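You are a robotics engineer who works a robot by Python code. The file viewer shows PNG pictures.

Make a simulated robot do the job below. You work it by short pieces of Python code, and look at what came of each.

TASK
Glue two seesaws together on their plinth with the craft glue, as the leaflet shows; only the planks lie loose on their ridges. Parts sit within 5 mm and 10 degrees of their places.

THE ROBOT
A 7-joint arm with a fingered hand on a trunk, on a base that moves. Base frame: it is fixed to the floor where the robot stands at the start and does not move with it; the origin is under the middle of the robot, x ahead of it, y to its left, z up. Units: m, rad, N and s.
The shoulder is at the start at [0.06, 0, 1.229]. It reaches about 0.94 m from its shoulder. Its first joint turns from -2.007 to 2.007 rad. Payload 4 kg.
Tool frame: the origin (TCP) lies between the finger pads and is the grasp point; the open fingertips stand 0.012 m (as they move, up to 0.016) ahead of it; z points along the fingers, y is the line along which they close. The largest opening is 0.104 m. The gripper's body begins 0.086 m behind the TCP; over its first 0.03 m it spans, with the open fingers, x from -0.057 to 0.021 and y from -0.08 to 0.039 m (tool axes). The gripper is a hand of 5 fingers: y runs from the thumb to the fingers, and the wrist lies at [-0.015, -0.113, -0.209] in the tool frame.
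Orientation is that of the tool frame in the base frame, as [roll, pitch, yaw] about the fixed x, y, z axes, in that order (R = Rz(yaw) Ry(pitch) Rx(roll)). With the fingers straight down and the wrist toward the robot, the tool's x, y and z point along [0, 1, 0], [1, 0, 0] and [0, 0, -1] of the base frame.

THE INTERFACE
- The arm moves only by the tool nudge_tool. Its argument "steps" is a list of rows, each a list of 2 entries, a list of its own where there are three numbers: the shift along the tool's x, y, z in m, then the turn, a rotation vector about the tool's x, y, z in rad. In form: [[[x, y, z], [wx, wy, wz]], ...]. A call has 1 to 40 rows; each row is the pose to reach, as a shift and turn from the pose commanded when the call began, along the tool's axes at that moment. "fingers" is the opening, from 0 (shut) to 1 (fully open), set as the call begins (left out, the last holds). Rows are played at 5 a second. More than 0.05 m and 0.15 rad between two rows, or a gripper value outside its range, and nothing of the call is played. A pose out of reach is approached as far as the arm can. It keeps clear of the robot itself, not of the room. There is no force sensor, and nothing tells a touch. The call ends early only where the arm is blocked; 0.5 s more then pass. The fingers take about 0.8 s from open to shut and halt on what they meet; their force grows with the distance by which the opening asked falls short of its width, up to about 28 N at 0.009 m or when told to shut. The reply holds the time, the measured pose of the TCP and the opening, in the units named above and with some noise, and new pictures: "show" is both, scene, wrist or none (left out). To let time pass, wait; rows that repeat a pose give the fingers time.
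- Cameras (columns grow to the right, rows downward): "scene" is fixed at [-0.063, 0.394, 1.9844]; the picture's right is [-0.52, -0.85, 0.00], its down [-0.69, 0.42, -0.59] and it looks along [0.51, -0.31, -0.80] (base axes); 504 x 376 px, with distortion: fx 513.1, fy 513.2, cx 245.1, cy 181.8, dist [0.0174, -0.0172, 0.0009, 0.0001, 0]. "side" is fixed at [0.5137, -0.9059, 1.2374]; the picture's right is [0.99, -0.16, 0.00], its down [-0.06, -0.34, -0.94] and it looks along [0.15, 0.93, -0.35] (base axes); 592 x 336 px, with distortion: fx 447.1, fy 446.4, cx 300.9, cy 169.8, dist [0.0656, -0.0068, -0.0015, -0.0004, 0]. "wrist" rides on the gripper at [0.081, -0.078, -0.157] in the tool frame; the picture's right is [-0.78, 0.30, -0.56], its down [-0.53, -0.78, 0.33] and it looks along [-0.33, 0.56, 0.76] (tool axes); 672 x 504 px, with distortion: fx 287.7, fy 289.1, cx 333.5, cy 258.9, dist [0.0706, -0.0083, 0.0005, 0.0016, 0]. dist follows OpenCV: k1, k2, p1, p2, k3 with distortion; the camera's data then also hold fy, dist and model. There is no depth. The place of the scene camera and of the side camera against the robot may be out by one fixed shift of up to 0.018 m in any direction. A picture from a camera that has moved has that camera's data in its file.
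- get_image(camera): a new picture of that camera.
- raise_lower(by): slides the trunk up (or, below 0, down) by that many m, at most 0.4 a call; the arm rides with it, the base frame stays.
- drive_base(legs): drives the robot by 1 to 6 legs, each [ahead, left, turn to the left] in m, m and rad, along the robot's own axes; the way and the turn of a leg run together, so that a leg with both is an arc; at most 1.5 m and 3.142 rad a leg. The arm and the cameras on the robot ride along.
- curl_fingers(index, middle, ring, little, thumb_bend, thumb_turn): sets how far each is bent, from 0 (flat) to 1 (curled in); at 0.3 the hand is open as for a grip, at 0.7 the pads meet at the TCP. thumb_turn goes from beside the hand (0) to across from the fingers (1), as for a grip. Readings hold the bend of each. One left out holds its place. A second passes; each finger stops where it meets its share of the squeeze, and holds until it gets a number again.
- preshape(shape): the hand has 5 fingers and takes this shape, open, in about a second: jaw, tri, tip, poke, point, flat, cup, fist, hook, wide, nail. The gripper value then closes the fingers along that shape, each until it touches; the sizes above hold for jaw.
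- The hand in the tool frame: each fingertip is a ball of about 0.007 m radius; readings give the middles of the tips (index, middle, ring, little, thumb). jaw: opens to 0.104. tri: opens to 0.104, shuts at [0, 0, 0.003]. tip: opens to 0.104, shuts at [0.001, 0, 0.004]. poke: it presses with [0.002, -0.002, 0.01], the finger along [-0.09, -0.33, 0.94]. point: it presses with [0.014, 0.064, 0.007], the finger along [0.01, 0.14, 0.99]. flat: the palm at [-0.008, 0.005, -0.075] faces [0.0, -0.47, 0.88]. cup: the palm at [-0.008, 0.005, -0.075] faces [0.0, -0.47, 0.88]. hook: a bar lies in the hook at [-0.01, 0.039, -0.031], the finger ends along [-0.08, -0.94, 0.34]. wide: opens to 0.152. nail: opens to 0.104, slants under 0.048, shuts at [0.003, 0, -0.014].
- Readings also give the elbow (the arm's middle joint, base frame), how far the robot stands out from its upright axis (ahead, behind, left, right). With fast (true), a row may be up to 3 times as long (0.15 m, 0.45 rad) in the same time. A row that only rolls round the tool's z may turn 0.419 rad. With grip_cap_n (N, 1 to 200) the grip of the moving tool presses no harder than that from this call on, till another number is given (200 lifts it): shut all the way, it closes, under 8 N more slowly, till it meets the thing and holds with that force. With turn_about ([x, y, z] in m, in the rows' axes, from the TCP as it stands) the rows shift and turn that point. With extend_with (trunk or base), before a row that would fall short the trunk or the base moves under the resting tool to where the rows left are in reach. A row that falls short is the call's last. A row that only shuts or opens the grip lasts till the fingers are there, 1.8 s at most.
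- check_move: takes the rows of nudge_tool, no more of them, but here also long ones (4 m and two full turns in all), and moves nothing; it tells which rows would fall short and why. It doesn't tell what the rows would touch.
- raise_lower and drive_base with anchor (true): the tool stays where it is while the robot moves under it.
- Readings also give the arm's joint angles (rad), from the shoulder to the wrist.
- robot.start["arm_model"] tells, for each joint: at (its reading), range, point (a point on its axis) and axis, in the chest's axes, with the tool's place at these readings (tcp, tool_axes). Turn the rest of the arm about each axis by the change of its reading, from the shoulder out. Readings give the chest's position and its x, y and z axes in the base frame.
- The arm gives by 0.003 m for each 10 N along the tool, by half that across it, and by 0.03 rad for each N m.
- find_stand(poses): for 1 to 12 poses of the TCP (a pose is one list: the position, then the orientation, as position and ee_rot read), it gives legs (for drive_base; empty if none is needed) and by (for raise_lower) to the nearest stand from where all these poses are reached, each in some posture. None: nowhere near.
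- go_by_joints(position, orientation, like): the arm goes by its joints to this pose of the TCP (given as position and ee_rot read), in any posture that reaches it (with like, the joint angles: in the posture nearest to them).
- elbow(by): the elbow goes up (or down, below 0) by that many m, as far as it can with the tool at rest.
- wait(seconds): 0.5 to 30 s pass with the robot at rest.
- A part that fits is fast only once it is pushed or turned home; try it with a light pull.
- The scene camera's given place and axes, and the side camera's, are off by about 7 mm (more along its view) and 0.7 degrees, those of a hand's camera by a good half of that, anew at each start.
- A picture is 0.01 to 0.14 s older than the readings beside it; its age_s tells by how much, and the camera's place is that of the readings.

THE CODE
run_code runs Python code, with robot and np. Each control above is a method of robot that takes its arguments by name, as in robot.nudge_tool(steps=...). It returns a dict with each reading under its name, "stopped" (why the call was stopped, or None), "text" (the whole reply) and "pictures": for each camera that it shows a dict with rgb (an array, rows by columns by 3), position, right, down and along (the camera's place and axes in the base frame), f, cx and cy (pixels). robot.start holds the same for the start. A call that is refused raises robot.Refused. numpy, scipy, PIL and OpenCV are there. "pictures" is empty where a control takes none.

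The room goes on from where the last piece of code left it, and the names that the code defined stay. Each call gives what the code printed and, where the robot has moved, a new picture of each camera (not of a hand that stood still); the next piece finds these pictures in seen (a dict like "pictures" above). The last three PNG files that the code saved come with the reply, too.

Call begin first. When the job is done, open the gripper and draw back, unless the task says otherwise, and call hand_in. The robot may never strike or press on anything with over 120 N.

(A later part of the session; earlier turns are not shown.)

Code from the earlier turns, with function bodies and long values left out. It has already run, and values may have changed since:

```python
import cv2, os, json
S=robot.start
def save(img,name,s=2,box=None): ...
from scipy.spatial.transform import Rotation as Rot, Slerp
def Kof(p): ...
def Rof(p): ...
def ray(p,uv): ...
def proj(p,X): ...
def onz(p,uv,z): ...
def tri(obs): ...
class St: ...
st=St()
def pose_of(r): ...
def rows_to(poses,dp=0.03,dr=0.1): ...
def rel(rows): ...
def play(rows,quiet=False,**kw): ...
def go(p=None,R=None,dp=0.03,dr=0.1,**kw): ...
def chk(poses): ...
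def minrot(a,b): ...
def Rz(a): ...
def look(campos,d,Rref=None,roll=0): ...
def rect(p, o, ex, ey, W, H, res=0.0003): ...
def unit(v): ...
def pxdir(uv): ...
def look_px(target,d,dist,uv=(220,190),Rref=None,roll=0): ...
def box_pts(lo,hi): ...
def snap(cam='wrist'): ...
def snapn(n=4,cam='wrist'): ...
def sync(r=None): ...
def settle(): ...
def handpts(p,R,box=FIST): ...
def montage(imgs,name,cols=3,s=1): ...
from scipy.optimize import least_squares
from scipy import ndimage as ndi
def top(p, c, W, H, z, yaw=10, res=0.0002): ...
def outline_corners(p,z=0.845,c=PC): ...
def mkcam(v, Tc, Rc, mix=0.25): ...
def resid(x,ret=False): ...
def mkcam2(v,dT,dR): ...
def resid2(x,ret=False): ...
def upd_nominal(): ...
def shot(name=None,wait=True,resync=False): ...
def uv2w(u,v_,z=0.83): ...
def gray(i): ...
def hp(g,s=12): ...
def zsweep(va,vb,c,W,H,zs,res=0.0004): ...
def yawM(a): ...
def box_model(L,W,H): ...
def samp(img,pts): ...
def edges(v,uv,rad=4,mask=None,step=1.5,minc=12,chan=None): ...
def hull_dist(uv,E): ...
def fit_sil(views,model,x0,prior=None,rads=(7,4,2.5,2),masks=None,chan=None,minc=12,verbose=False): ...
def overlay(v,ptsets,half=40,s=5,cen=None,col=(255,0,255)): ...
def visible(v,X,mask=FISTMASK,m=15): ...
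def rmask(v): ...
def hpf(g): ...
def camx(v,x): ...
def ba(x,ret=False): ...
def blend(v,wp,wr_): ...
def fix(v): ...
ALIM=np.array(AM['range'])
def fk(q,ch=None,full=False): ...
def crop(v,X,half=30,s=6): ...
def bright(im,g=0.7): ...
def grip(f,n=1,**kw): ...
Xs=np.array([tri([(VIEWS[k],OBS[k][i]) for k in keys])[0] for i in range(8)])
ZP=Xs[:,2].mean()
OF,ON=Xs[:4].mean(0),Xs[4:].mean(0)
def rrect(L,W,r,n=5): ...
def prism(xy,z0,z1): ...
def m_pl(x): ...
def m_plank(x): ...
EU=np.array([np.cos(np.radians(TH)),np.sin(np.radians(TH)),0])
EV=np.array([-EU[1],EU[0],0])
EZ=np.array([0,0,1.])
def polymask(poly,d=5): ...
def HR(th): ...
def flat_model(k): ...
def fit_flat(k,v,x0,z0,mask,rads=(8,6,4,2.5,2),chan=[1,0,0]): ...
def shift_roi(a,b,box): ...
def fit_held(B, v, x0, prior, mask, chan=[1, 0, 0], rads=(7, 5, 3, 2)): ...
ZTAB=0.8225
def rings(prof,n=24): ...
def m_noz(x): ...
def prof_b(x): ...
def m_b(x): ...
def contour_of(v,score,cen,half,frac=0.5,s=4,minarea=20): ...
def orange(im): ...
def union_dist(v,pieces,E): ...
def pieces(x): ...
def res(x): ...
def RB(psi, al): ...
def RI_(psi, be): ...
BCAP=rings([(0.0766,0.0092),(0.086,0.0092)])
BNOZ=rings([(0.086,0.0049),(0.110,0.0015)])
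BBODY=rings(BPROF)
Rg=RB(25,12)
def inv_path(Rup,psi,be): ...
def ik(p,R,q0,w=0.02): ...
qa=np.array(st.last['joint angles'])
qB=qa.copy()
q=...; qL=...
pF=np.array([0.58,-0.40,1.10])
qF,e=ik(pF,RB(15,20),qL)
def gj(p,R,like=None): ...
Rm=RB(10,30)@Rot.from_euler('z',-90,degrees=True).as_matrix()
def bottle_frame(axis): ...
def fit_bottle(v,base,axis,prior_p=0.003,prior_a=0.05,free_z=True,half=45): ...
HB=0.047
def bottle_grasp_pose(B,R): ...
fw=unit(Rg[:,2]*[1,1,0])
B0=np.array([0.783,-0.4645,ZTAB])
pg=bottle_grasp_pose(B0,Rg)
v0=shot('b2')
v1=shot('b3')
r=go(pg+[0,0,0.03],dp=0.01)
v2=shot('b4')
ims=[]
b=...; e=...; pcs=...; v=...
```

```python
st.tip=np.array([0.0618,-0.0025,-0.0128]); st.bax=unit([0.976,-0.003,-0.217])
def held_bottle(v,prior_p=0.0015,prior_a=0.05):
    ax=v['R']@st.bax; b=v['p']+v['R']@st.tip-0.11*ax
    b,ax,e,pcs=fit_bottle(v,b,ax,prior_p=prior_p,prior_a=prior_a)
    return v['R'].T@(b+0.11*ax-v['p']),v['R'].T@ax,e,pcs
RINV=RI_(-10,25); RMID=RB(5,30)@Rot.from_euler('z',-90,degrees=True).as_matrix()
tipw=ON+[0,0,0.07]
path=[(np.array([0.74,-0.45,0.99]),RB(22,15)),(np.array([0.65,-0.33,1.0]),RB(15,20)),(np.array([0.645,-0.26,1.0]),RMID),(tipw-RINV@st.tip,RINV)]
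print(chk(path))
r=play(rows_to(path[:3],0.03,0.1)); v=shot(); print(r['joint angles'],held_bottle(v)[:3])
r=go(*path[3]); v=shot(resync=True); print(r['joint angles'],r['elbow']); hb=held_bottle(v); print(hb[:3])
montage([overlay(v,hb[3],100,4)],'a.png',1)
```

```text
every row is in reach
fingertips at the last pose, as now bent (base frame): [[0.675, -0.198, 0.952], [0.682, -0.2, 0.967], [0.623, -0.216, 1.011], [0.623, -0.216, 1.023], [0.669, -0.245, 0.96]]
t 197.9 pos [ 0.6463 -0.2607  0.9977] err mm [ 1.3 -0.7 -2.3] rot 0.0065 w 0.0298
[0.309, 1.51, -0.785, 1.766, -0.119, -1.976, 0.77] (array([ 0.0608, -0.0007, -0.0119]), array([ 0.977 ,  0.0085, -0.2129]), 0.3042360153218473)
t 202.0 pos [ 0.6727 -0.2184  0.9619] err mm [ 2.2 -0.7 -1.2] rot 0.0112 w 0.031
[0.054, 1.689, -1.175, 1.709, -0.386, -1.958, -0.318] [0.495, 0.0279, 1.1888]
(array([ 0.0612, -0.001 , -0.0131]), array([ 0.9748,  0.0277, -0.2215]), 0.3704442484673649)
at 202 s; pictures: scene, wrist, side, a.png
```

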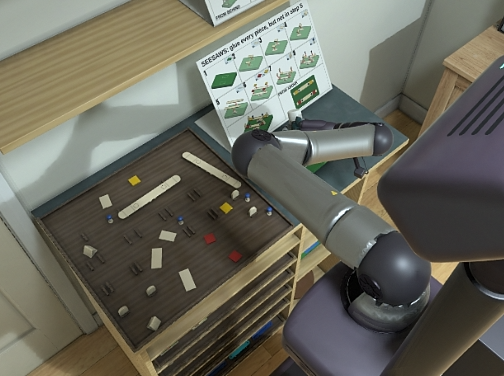

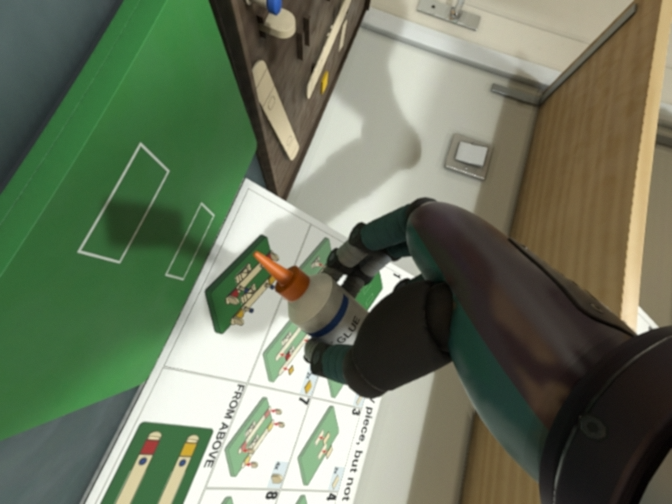

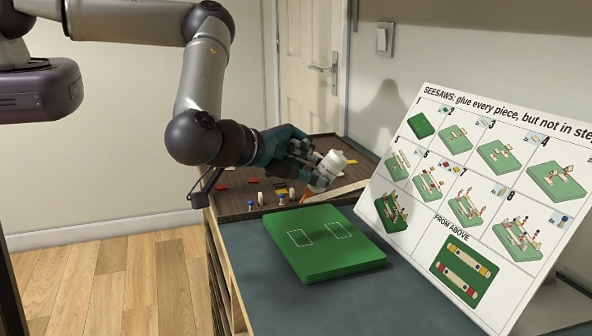

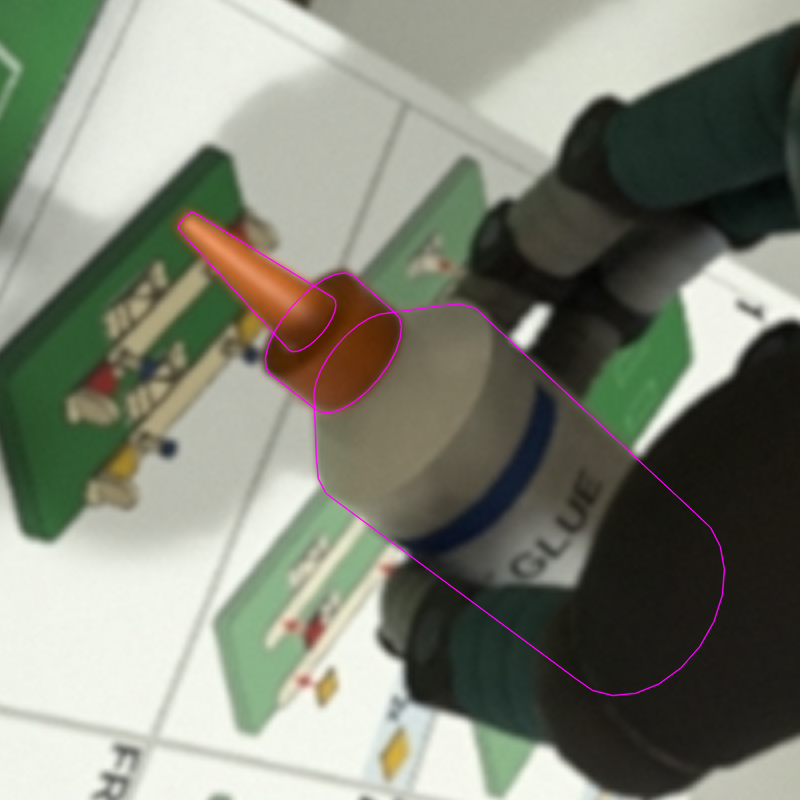

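```python
st.tip=np.array([0.0613,-0.0015,-0.013]); st.bax=unit([0.976,0.01,-0.219])
# local correction of the side camera from the printed outlines
sdimg=S['pictures']['side']
def white_fit(cam,pts):
    g=cam['rgb'][...,2].astype('f4'); g=g-cv2.medianBlur(cam['rgb'][...,2],9)
    L=np.vstack([pts[o+i]+(pts[o+(i+1)%4]-pts[o+i])*np.linspace(0,1,20)[:,None] for o in(0,4) for i in range(4)]); uv=proj(cam,L)
    best=max(((ndi.map_coordinates(g,[uv[:,1]+dy,uv[:,0]+dx],order=1).mean(),dx,dy) for dx in np.arange(-14,14,.25) for dy in np.arange(-14,14,.25)))
    return best
bs=white_fit(sdimg,Xs); print('side',bs); bc=white_fit(S['pictures']['scene'],Xs); print('scene',bc)
def side(): 
    a=dict(snap('side')); a['cx']+=bs[1]; a['cy']+=bs[2]; return a
def scene(): 
    a=dict(snap('scene')); a['cx']+=bc[1]; a['cy']+=bc[2]; return a
def tip_to(X,R=None,**kw):
    R=st.R if R is None else R
    return go(np.array(X)-R@st.tip,R,**kw)
r=tip_to(ON+[0,0,0.02],RINV,dp=0.015); v=shot(resync=True)
r=tip_to(ON+[0,0,0.006],RINV,dp=0.007); v=shot(); a=side(); tw=v['p']+v['R']@st.tip; print(tw-ON,r['joint angles'])
montage([overlay(v,[tw[None],ON[None],Xs[4:]],70,6),overlay(a,[tw[None],ON[None],Xs[4:]],35,12)],'a.png',2)
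```

```text
side (np.float32(59.49516), np.float64(-4.25), np.float64(-3.75))
scene (np.float32(55.294067), np.float64(-1.25), np.float64(3.0))
t 203.7 pos [ 0.6691 -0.2187  0.913 ] err mm [-1.2 -0.   0.4] rot 0.0068 w 0.031
t 205.1 pos [ 0.6729 -0.2152  0.9001] err mm [2.6 3.5 1.5] rot 0.0045 w 0.031
[0.0017 0.0007 0.0062] [0.079, 1.785, -1.091, 1.613, -0.335, -1.892, -0.391]
at 206 s; pictures: scene, wrist, side, a.png
```

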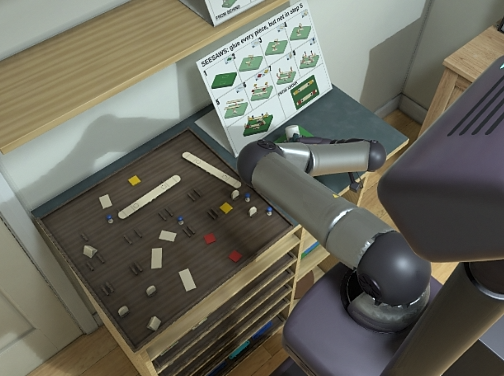

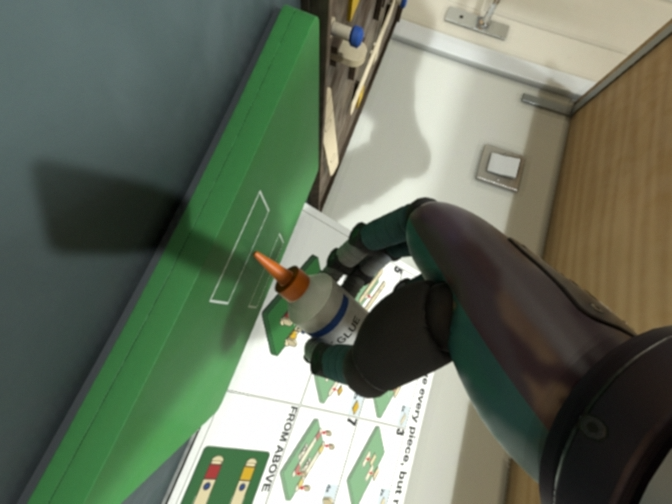

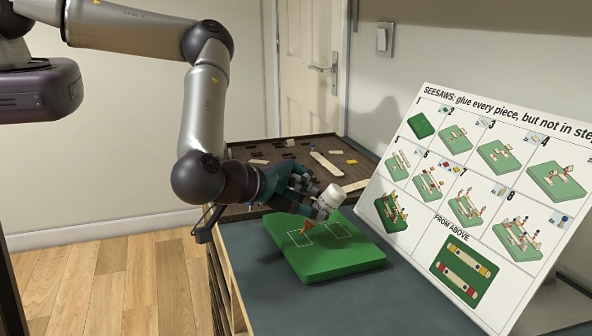

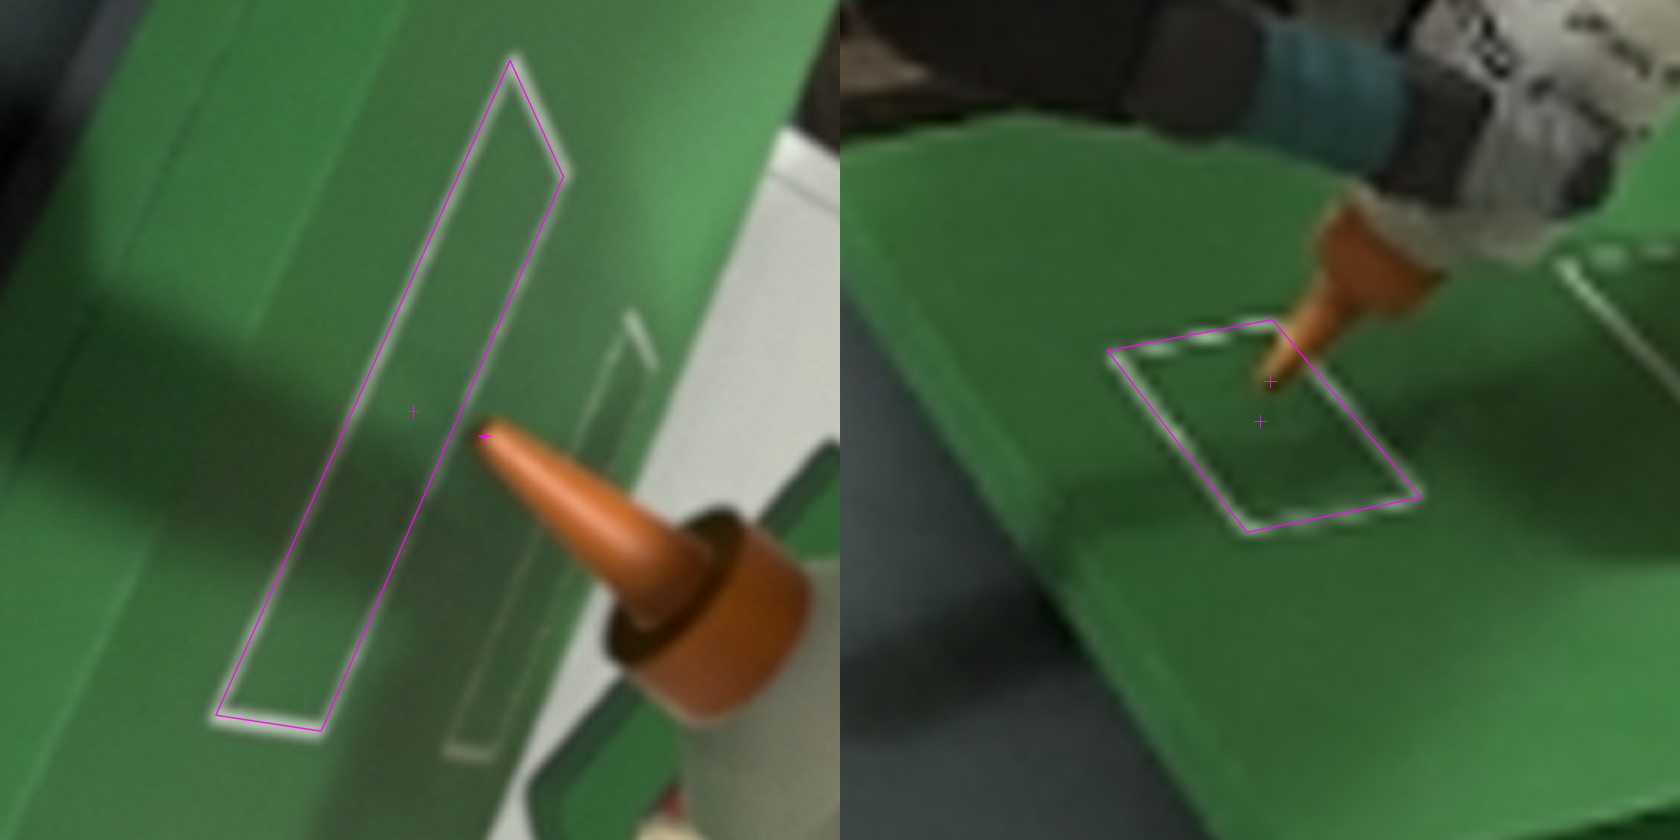

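```python
v=shot(resync=True,wait=False)
tip_to(ON+[0,0,0.003],RINV); v=shot(); print(v['p']+v['R']@st.tip-ON)
TIPUV=proj(v,v['p']+v['R']@st.tip)[0]
def tipcrop(v,half=25,s=8):
    c=np.round(TIPUV).astype(int); return cv2.resize(v['rgb'][c[1]-half:c[1]+half,c[0]-half-6:c[0]+half-6],None,fx=s,fy=s,interpolation=cv2.INTER_CUBIC)
def whiteness(v):
    c=np.round(TIPUV).astype(int); sub=v['rgb'][c[1]-8:c[1]+8,c[0]-14:c[0]+3].astype(float)
    return round(float(sub[...,2].sum()/100),1)
ims=[tipcrop(v)]; w0=whiteness(v); print('w0',w0)
for cap in (8,11,14):
    r=grip(0,grip_cap_n=cap); v=shot(wait=False); ims.append(tipcrop(v)); print(cap,r['clock'],r['gripper_width'],whiteness(v))
    if whiteness(v)>w0*1.08: break
r=grip(0,grip_cap_n=5); v=shot(wait=False); ims.append(tipcrop(v)); print(r['clock'],r['gripper_width'],whiteness(v))
montage(ims,'a.png',5)
```

```text
t 206.2 pos [ 0.6699 -0.2174  0.8962] err mm [-0.4  1.3  0.6] rot 0.0045 w 0.0306
[-0.0008 -0.0004  0.0034]
w0 152.7
8 207.4 0.0293 146.7
11 208.0 0.0278 158.6
14 208.5 0.0282 138.3
209.4 0.0293 243.1
at 209 s; pictures: scene, wrist, side, a.png
```

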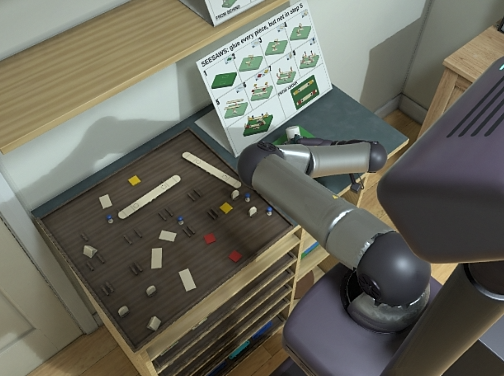

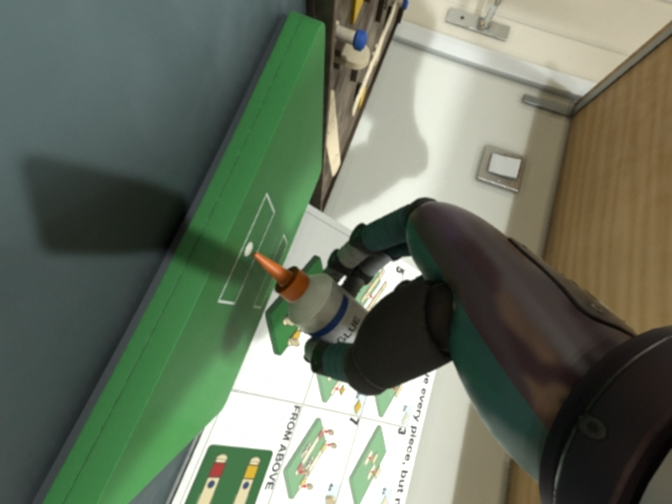

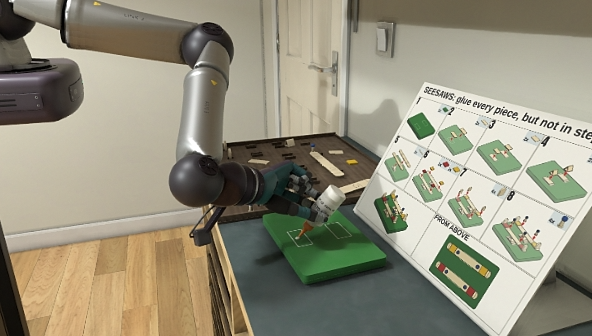

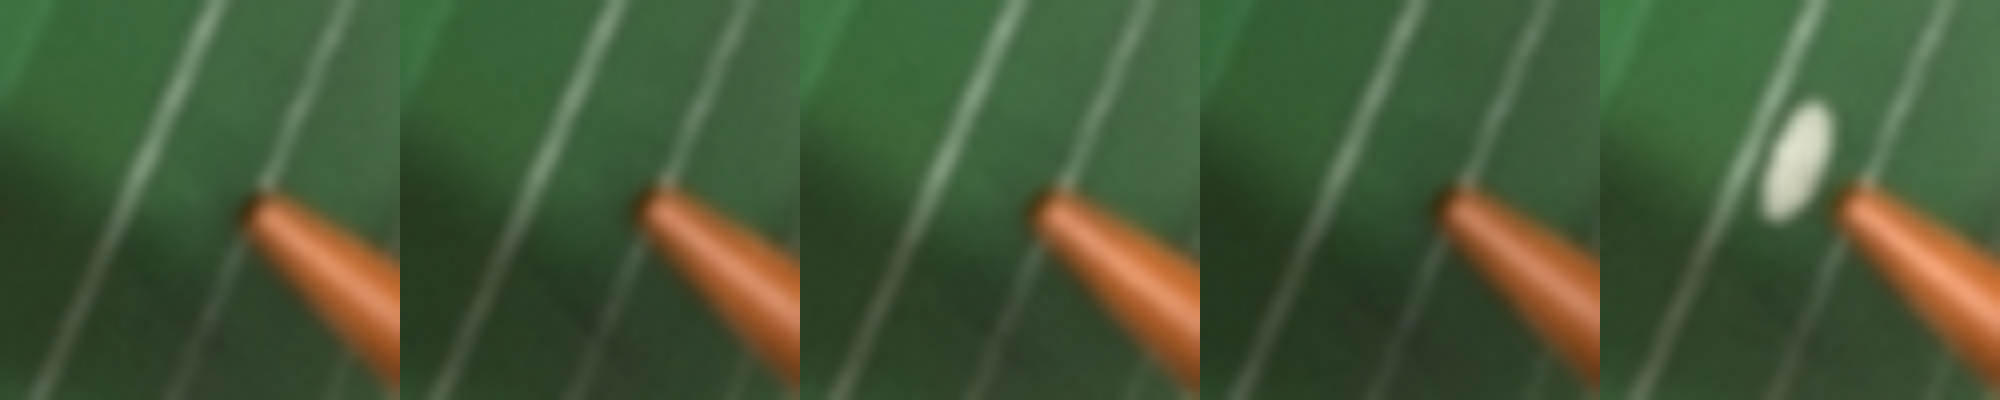

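```python
DROPS=[('near',209.0,ON.copy())]
def whitemap(v):
    im=v['rgb'].astype('f4'); return im
def drop_at(X,R=None,cap=14,maxn=4,h=0.0035,tag='',first=2):
    tip_to(np.array(X)+[0,0,h],R,quiet=True); v0=shot(wait=False); ims=[tipcrop(v0)]
    r=grip(0,n=first,grip_cap_n=cap); v=shot(wait=False); ims.append(tipcrop(v)); t1=r['clock']
    r=grip(0,grip_cap_n=5); v=shot(wait=False); ims.append(tipcrop(v))
    tw=v['p']+v['R']@st.tip
    print('drop',tag,'t',v0['clock'],t1,r['clock'],'tip off mm',np.round((tw-X)*1000,1),'w',r['gripper_width']); DROPS.append((tag,t1,tw))
    return ims
ims=drop_at(ON+0.014*EV,tag='near+')
montage(ims,'a.png',3)
```

```text
drop near+ t 210.2 211.0 211.8 tip off mm [-1.4  0.3  3.5] w 0.027
at 212 s; pictures: scene, wrist, side, a.png
```

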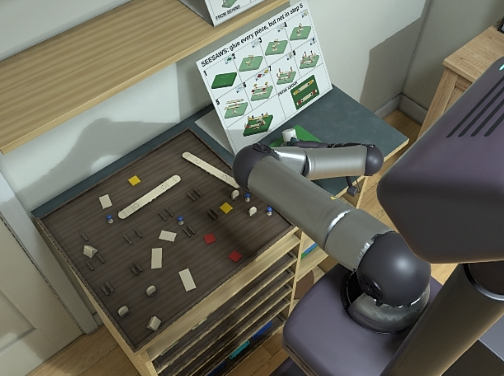

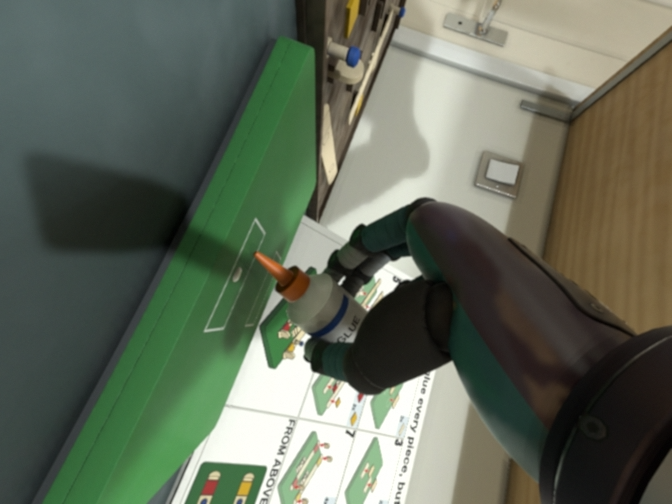

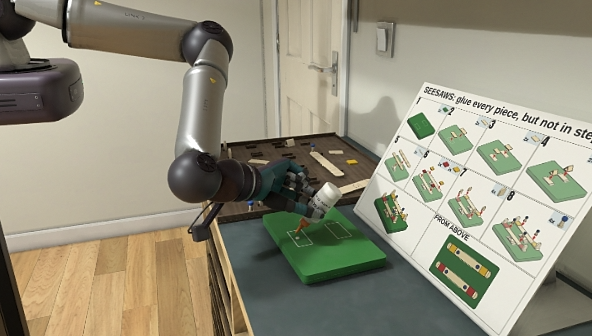

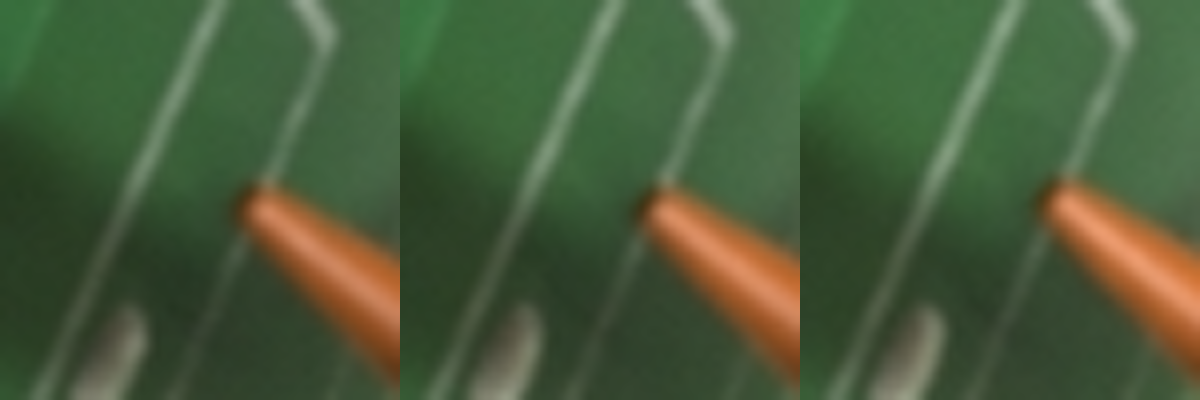

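```python
def blob(v,X,r=0.003):
    a=np.linspace(0,2*np.pi,12,endpoint=False)
    P_=np.vstack([X+[0,0,0.0005],X+[0,0,0.0005]+r*0.5*np.c_[np.cos(a),np.sin(a),0*a]])
    c=samp(v['rgb'].astype('f4'),proj(v,P_)); return np.median(c,0)
X=ON+0.014*EV; ims=[]
for i in range(6):
    r=grip(0,grip_cap_n=14); v=shot(wait=False); tw=v['p']+v['R']@st.tip; c=blob(v,np.r_[tw[:2],ZP]); print(r['clock'],r['gripper_width'],c); ims.append(tipcrop(v))
    if c[2]/c[1]>0.75: break
r=grip(0,grip_cap_n=5); v=shot(wait=False); ims.append(tipcrop(v)); print(r['clock'],r['gripper_width'],held_bottle(v)[:3])
montage(ims,'a.png',4)
```

```text
212.5 0.0252 [61.3369 96.7183 60.0397]
212.7 0.025 [58.2643 91.6286 56.4279]
213.0 0.025 [55.2487 88.0724 53.425 ]
213.3 0.025 [61.7388 97.8465 60.7305]
213.6 0.025 [55.5414 88.3327 54.8811]
213.9 0.025 [61.6781 97.3563 60.5706]
214.8 0.0266 (array([ 0.0578,  0.0046, -0.0003]), array([0.9874, 0.1519, 0.0453]), 0.7218428614838841)
at 215 s; pictures: scene, wrist, side, a.png
```

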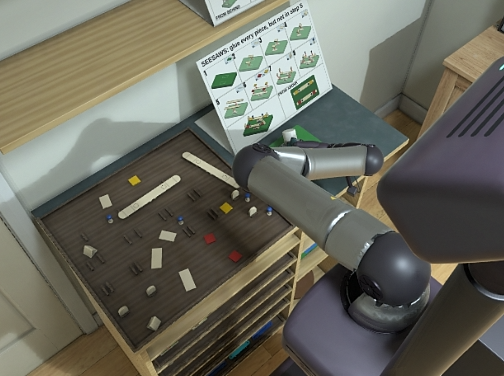

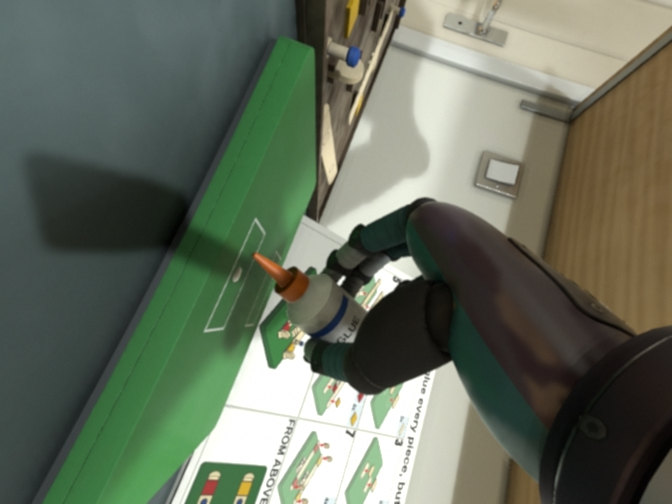

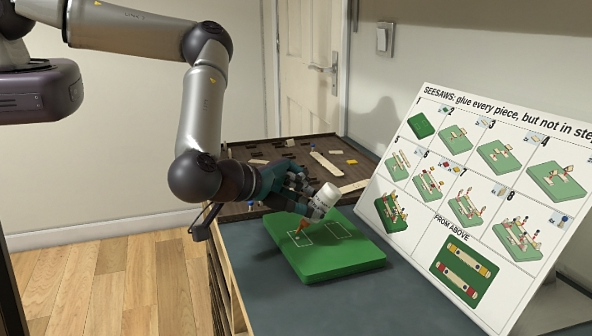

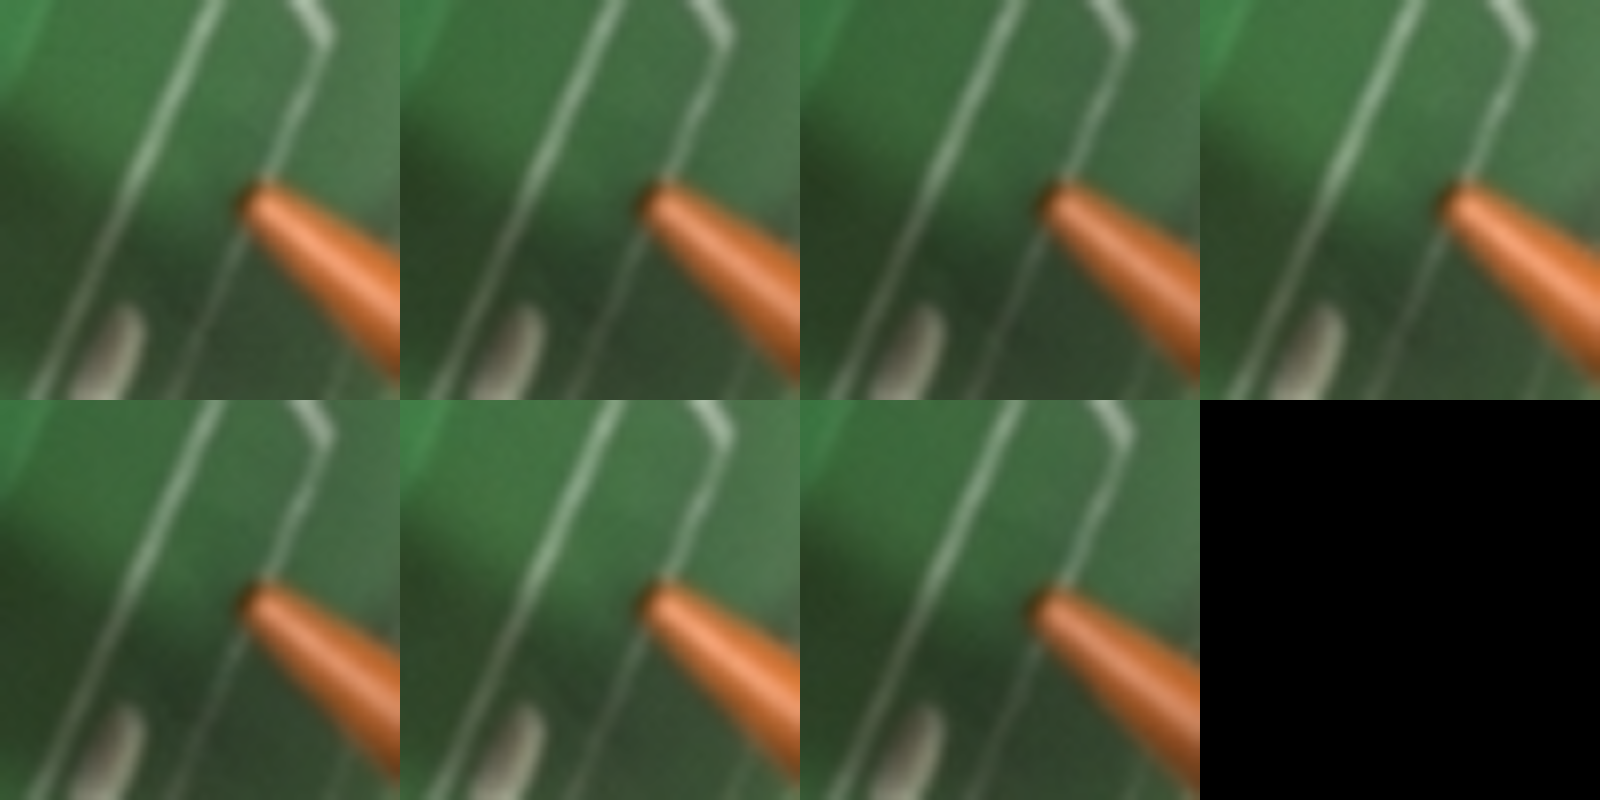

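```python
print(v['tips'],st.last['bend'])
a=side(); tw=v['p']+v['R']@st.tip
ax=v['R']@st.bax; F=bottle_frame(ax); b=tw-0.11*ax; pcs=[BCAP@F.T+b,BNOZ@F.T+b,BBODY@F.T+b]
E=contour_of(v,orange,proj(v,b+ax*0.092)[0],45); o=overlay(v,pcs,100,4)
montage([o,overlay(a,pcs,50,8)],'a.png',2)
ims=[]
for i in range(8):
    v=shot(); c=blob(v,np.r_[tw[:2],ZP]); print(v['clock'],c); ims.append(tipcrop(v))
    if c[2]/c[1]>0.75: break
montage(ims,'b.png',4,0.7)
```

```text
[[ 0.0092  0.0194  0.0044]
 [-0.0091  0.0199  0.0038]
 [-0.0252 -0.0048 -0.0646]
 [-0.0365 -0.006  -0.0707]
 [ 0.0003 -0.0272  0.0034]] [0.6, 0.6, 1.0, 1.0, 0.57, 1.0]
215.3 [59.9229 94.6736 58.1083]
215.8 [60.3707 95.8213 59.1476]
216.3 [58.0425 91.5932 56.4363]
216.8 [55.3578 88.2998 53.6132]
217.3 [58.2801 92.228  57.286 ]
217.8 [57.1154 91.135  56.0568]
218.3 [55.4312 88.5185 53.6866]
218.8 [56.0442 89.8985 55.0712]
at 219 s; pictures: scene, wrist, side, a.png, b.png
```

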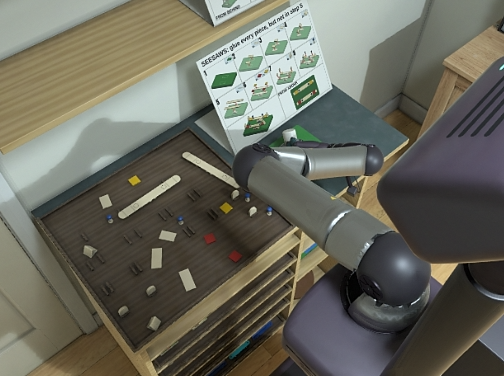

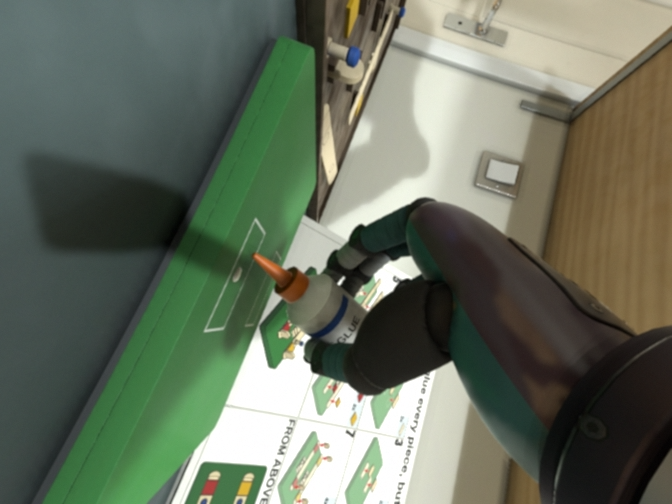

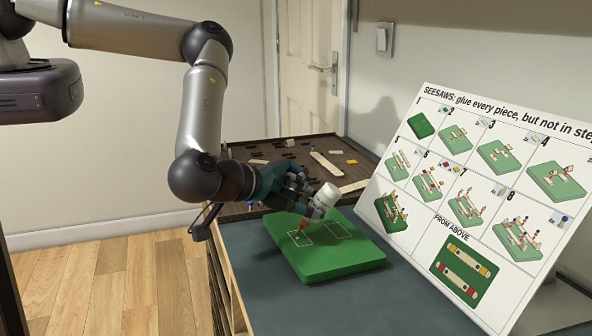

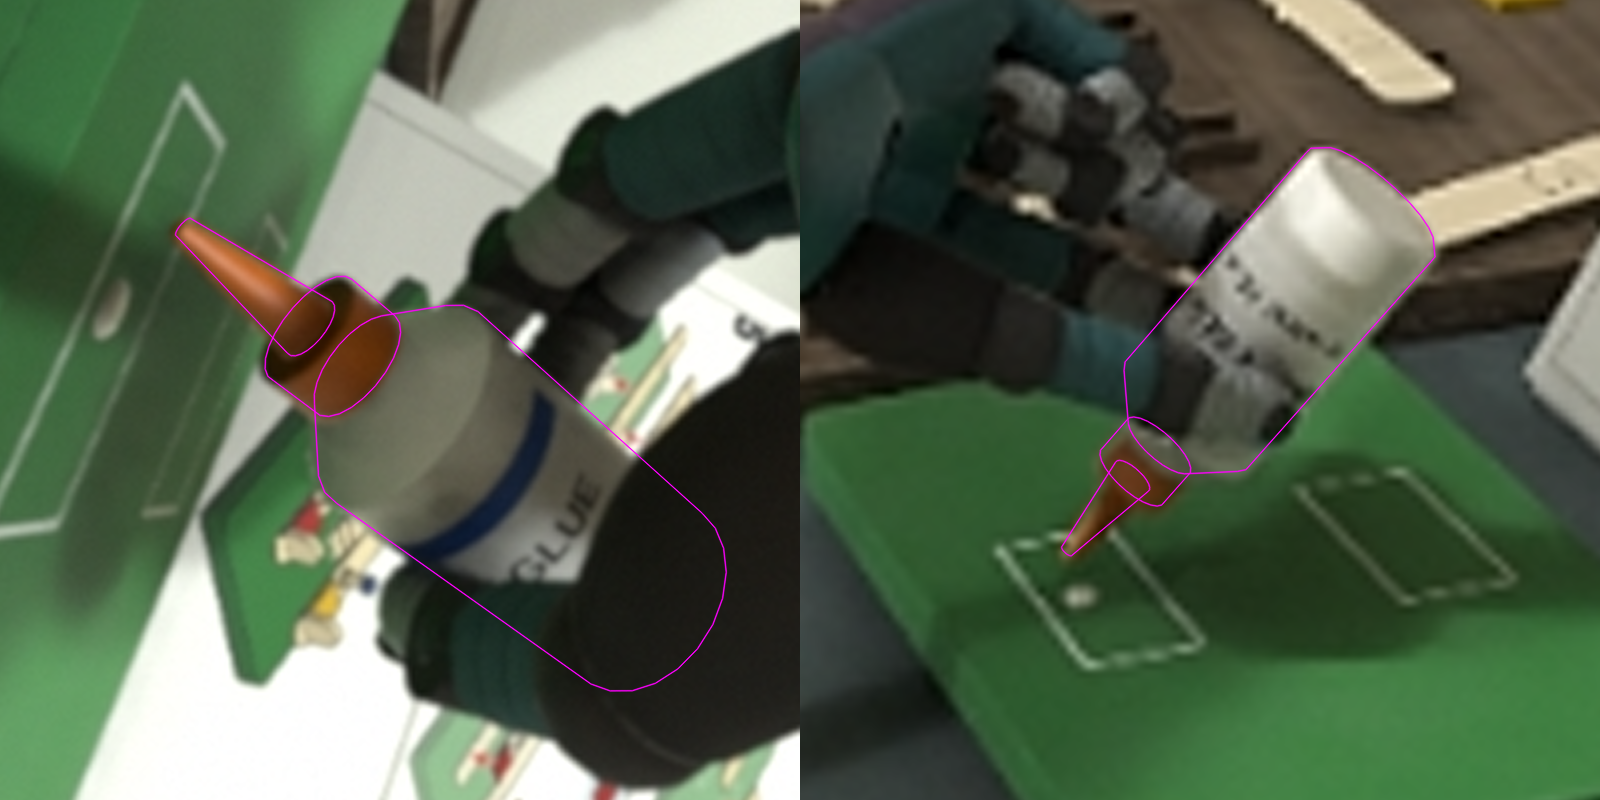

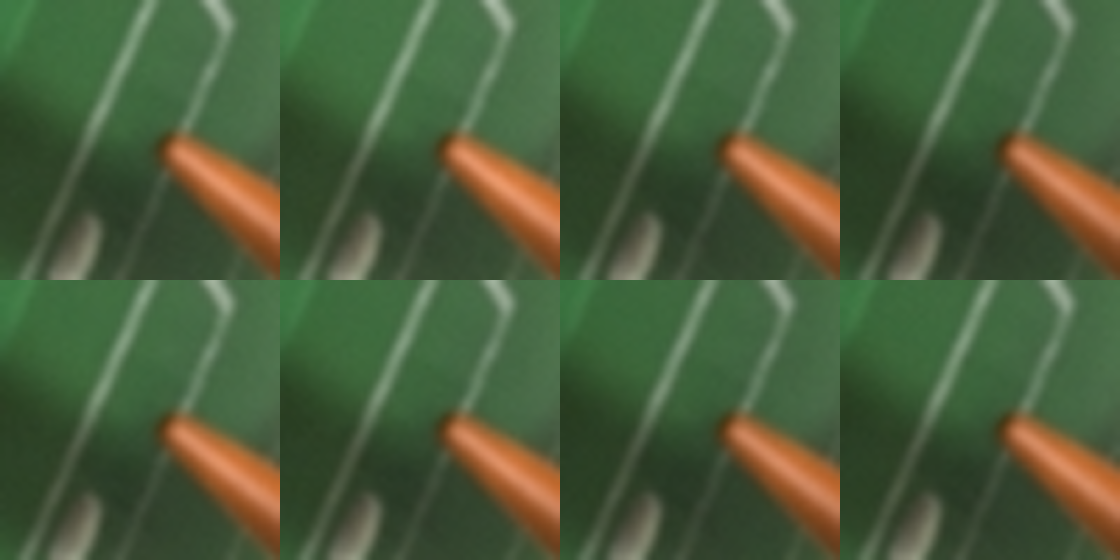

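```python
ims=[]
def look_blob(tag):
    v=shot(wait=False); tw=v['p']+v['R']@st.tip; c=blob(v,np.r_[tw[:2],ZP]); print(tag,v['clock'],st.last['gripper_width'],round((tw[2]-ZP)*1000,1),c); ims.append(tipcrop(v)); return c[2]/c[1]>0.75
go(st.p+[0,0,-0.002],quiet=True); got=look_blob('low')
for i in range(2):
    if not got: settle(); got=look_blob('low wait')
if not got:
    for cap in (14,14,14,20,20,20):
        grip(0,grip_cap_n=cap); got=look_blob(cap)
        if got: break
    grip(0,grip_cap_n=5); look_blob('relax')
montage(ims,'a.png',5,0.8)
```

```text
low 219.7 0.0277 1.5 [136.1198 132.8223 106.0443]
at 220 s; pictures: scene, wrist, side, a.png
```

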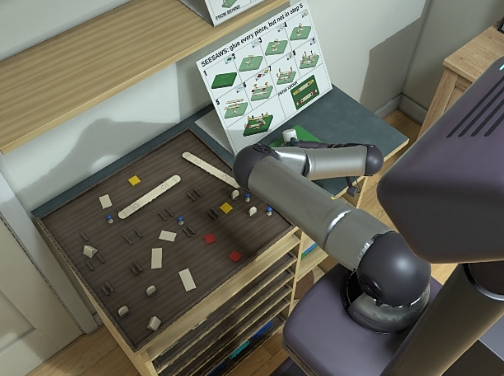

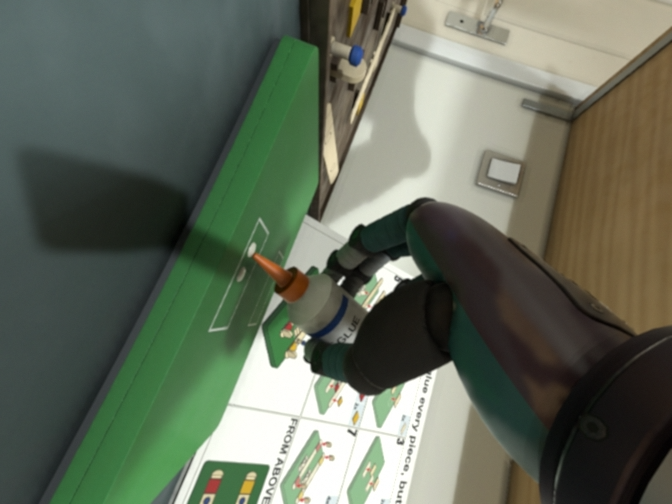

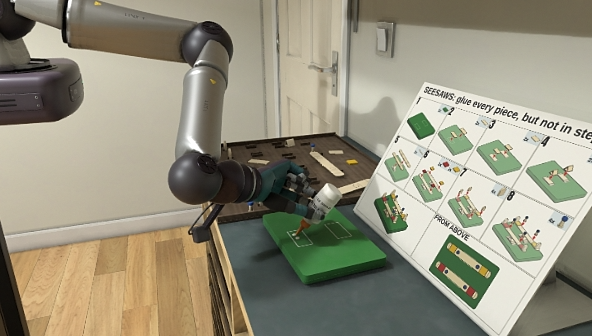

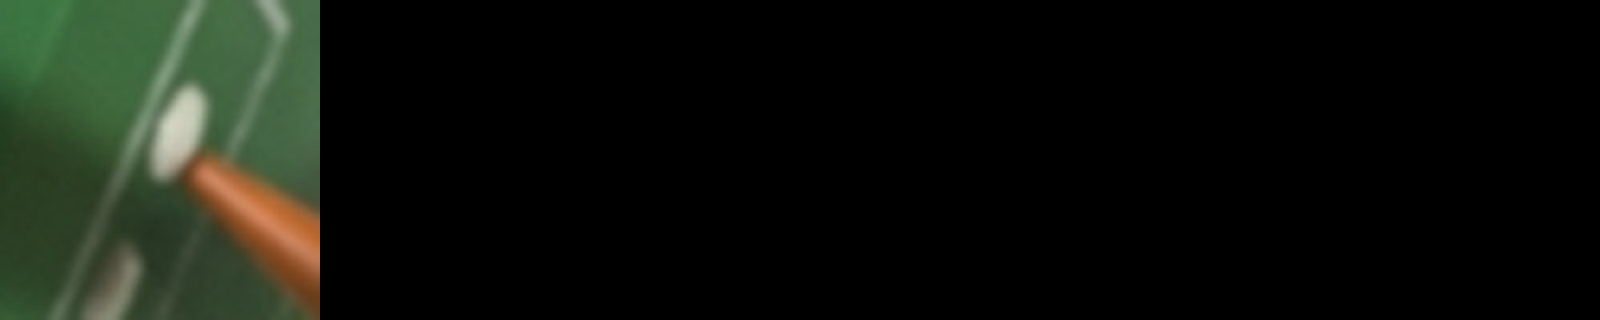

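```python
def dab(X,R=None,h=0.0015,tag='',up=0.009,n=EZ):
    R=st.R if R is None else R; X=np.array(X)
    cur=st.p+st.R@st.tip
    hz=max(cur[2],X[2])+up
    rows=rows_to([(st.p+[0,0,hz-cur[2]],st.R),(np.r_[X[:2],hz]-R@st.tip,R)],0.02)
    play(rows,quiet=True); v=shot(wait=False)
    err=v['p']+v['R']@st.tip-(st.p+st.R@st.tip)
    go(X+[0,0,h]-R@st.tip-err*0.7,R,dp=0.005,quiet=True); v=shot(wait=False)
    tw=v['p']+v['R']@st.tip; c=blob(v,np.r_[tw[:2],X[2]]-0.001*EU)
    print('dab',tag,v['clock'],'off mm',np.round((tw-X)*1000,1),c.round()); DROPS.append((tag,v['clock'],tw)); return v
ims=[]
for tag,X in [('n-',ON-0.014*EV),('f-',OF-0.014*EV),('f0',OF),('f+',OF+0.014*EV)]:
    v=dab(X+0.001*EU,tag=tag); ims.append(tipcrop(v))
    if tag=='n-' : 
        c=blob(v,X)
        if c[2]/c[1]<0.72: break
montage(ims,'a.png',4)
```

```text
dab n- 221.5 off mm [-0.1 -1.1  1.9] [126. 133. 109.]
dab f- 223.9 off mm [ 0.5 -0.4  3.1] [53. 89. 53.]
dab f0 225.8 off mm [-0.4 -1.1  2.1] [149. 156. 131.]
dab f+ 227.6 off mm [-1.2  0.   0.1] [147. 127. 103.]
at 228 s; pictures: scene, wrist, side, a.png
```

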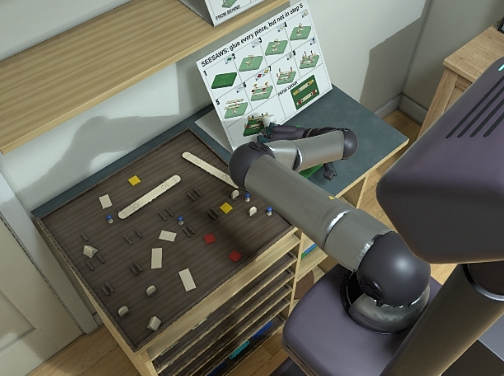

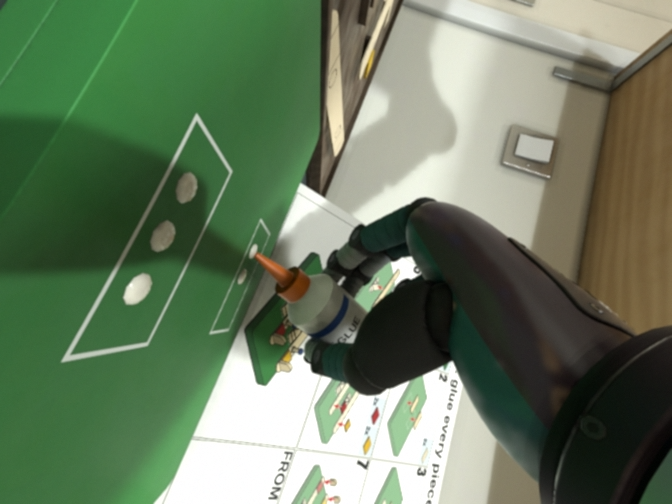

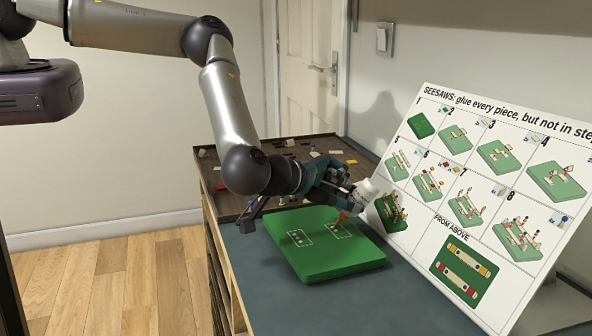

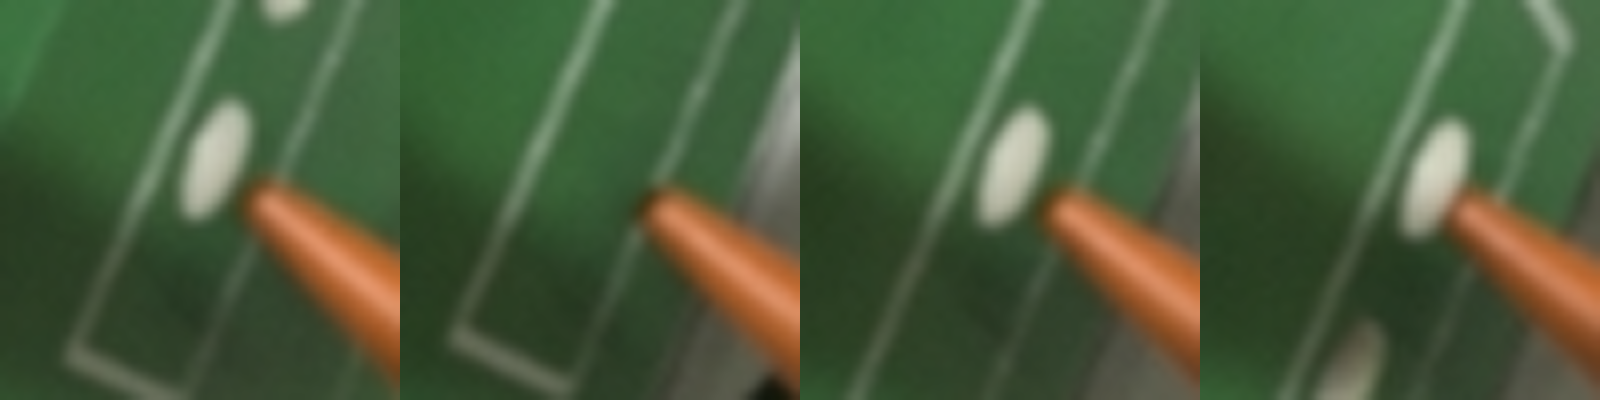

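```python
v=dab(OF-0.014*EV+0.001*EU,tag='f-',h=0.001); ims=[tipcrop(v)]
def bottle_back(Bt):
    up=st.p+[0,0,0.06]
    r=play(rows_to([(up,st.R),(np.array([0.645,-0.26,1.0]),RMID),(np.array([0.67,-0.36,1.0]),RB(15,20)),(bottle_grasp_pose(Bt,Rg)+[-0.02,0,0.07],Rg)],0.04,0.14))
    if not st.ok: return
    go(bottle_grasp_pose(Bt,Rg)+[0,0,0.012],Rg,dp=0.025)
    v=shot(wait=False,resync=True); return v
v=bottle_back(B0)
hb=held_bottle(v); print(hb[:3]); b=v['p']+v['R']@(hb[0]-0.11*hb[1]); print('base',b,'axis',v['R']@hb[1])
montage([ims[0],overlay(v,hb[3],100,4)],'a.png',2)
```

```text
dab f- 229.9 off mm [-0.1  0.   1.4] [193. 188. 167.]
t 236.1 pos [ 0.7594 -0.4666  0.9389] err mm [-2.9 -1.2 -0.8] rot 0.0036 w 0.0277
t 237.2 pos [ 0.7823 -0.4674  0.8817] err mm [-0. -2. -0.] rot 0.0036 w 0.0277
(array([ 0.0606, -0.0019, -0.0145]), array([ 0.9678,  0.005 , -0.2518]), 0.23827703817531187)
base [ 0.7827 -0.4641  0.835 ] axis [-0.0371 -0.0219  0.9991]
at 237 s; pictures: scene, wrist, side, a.png
```

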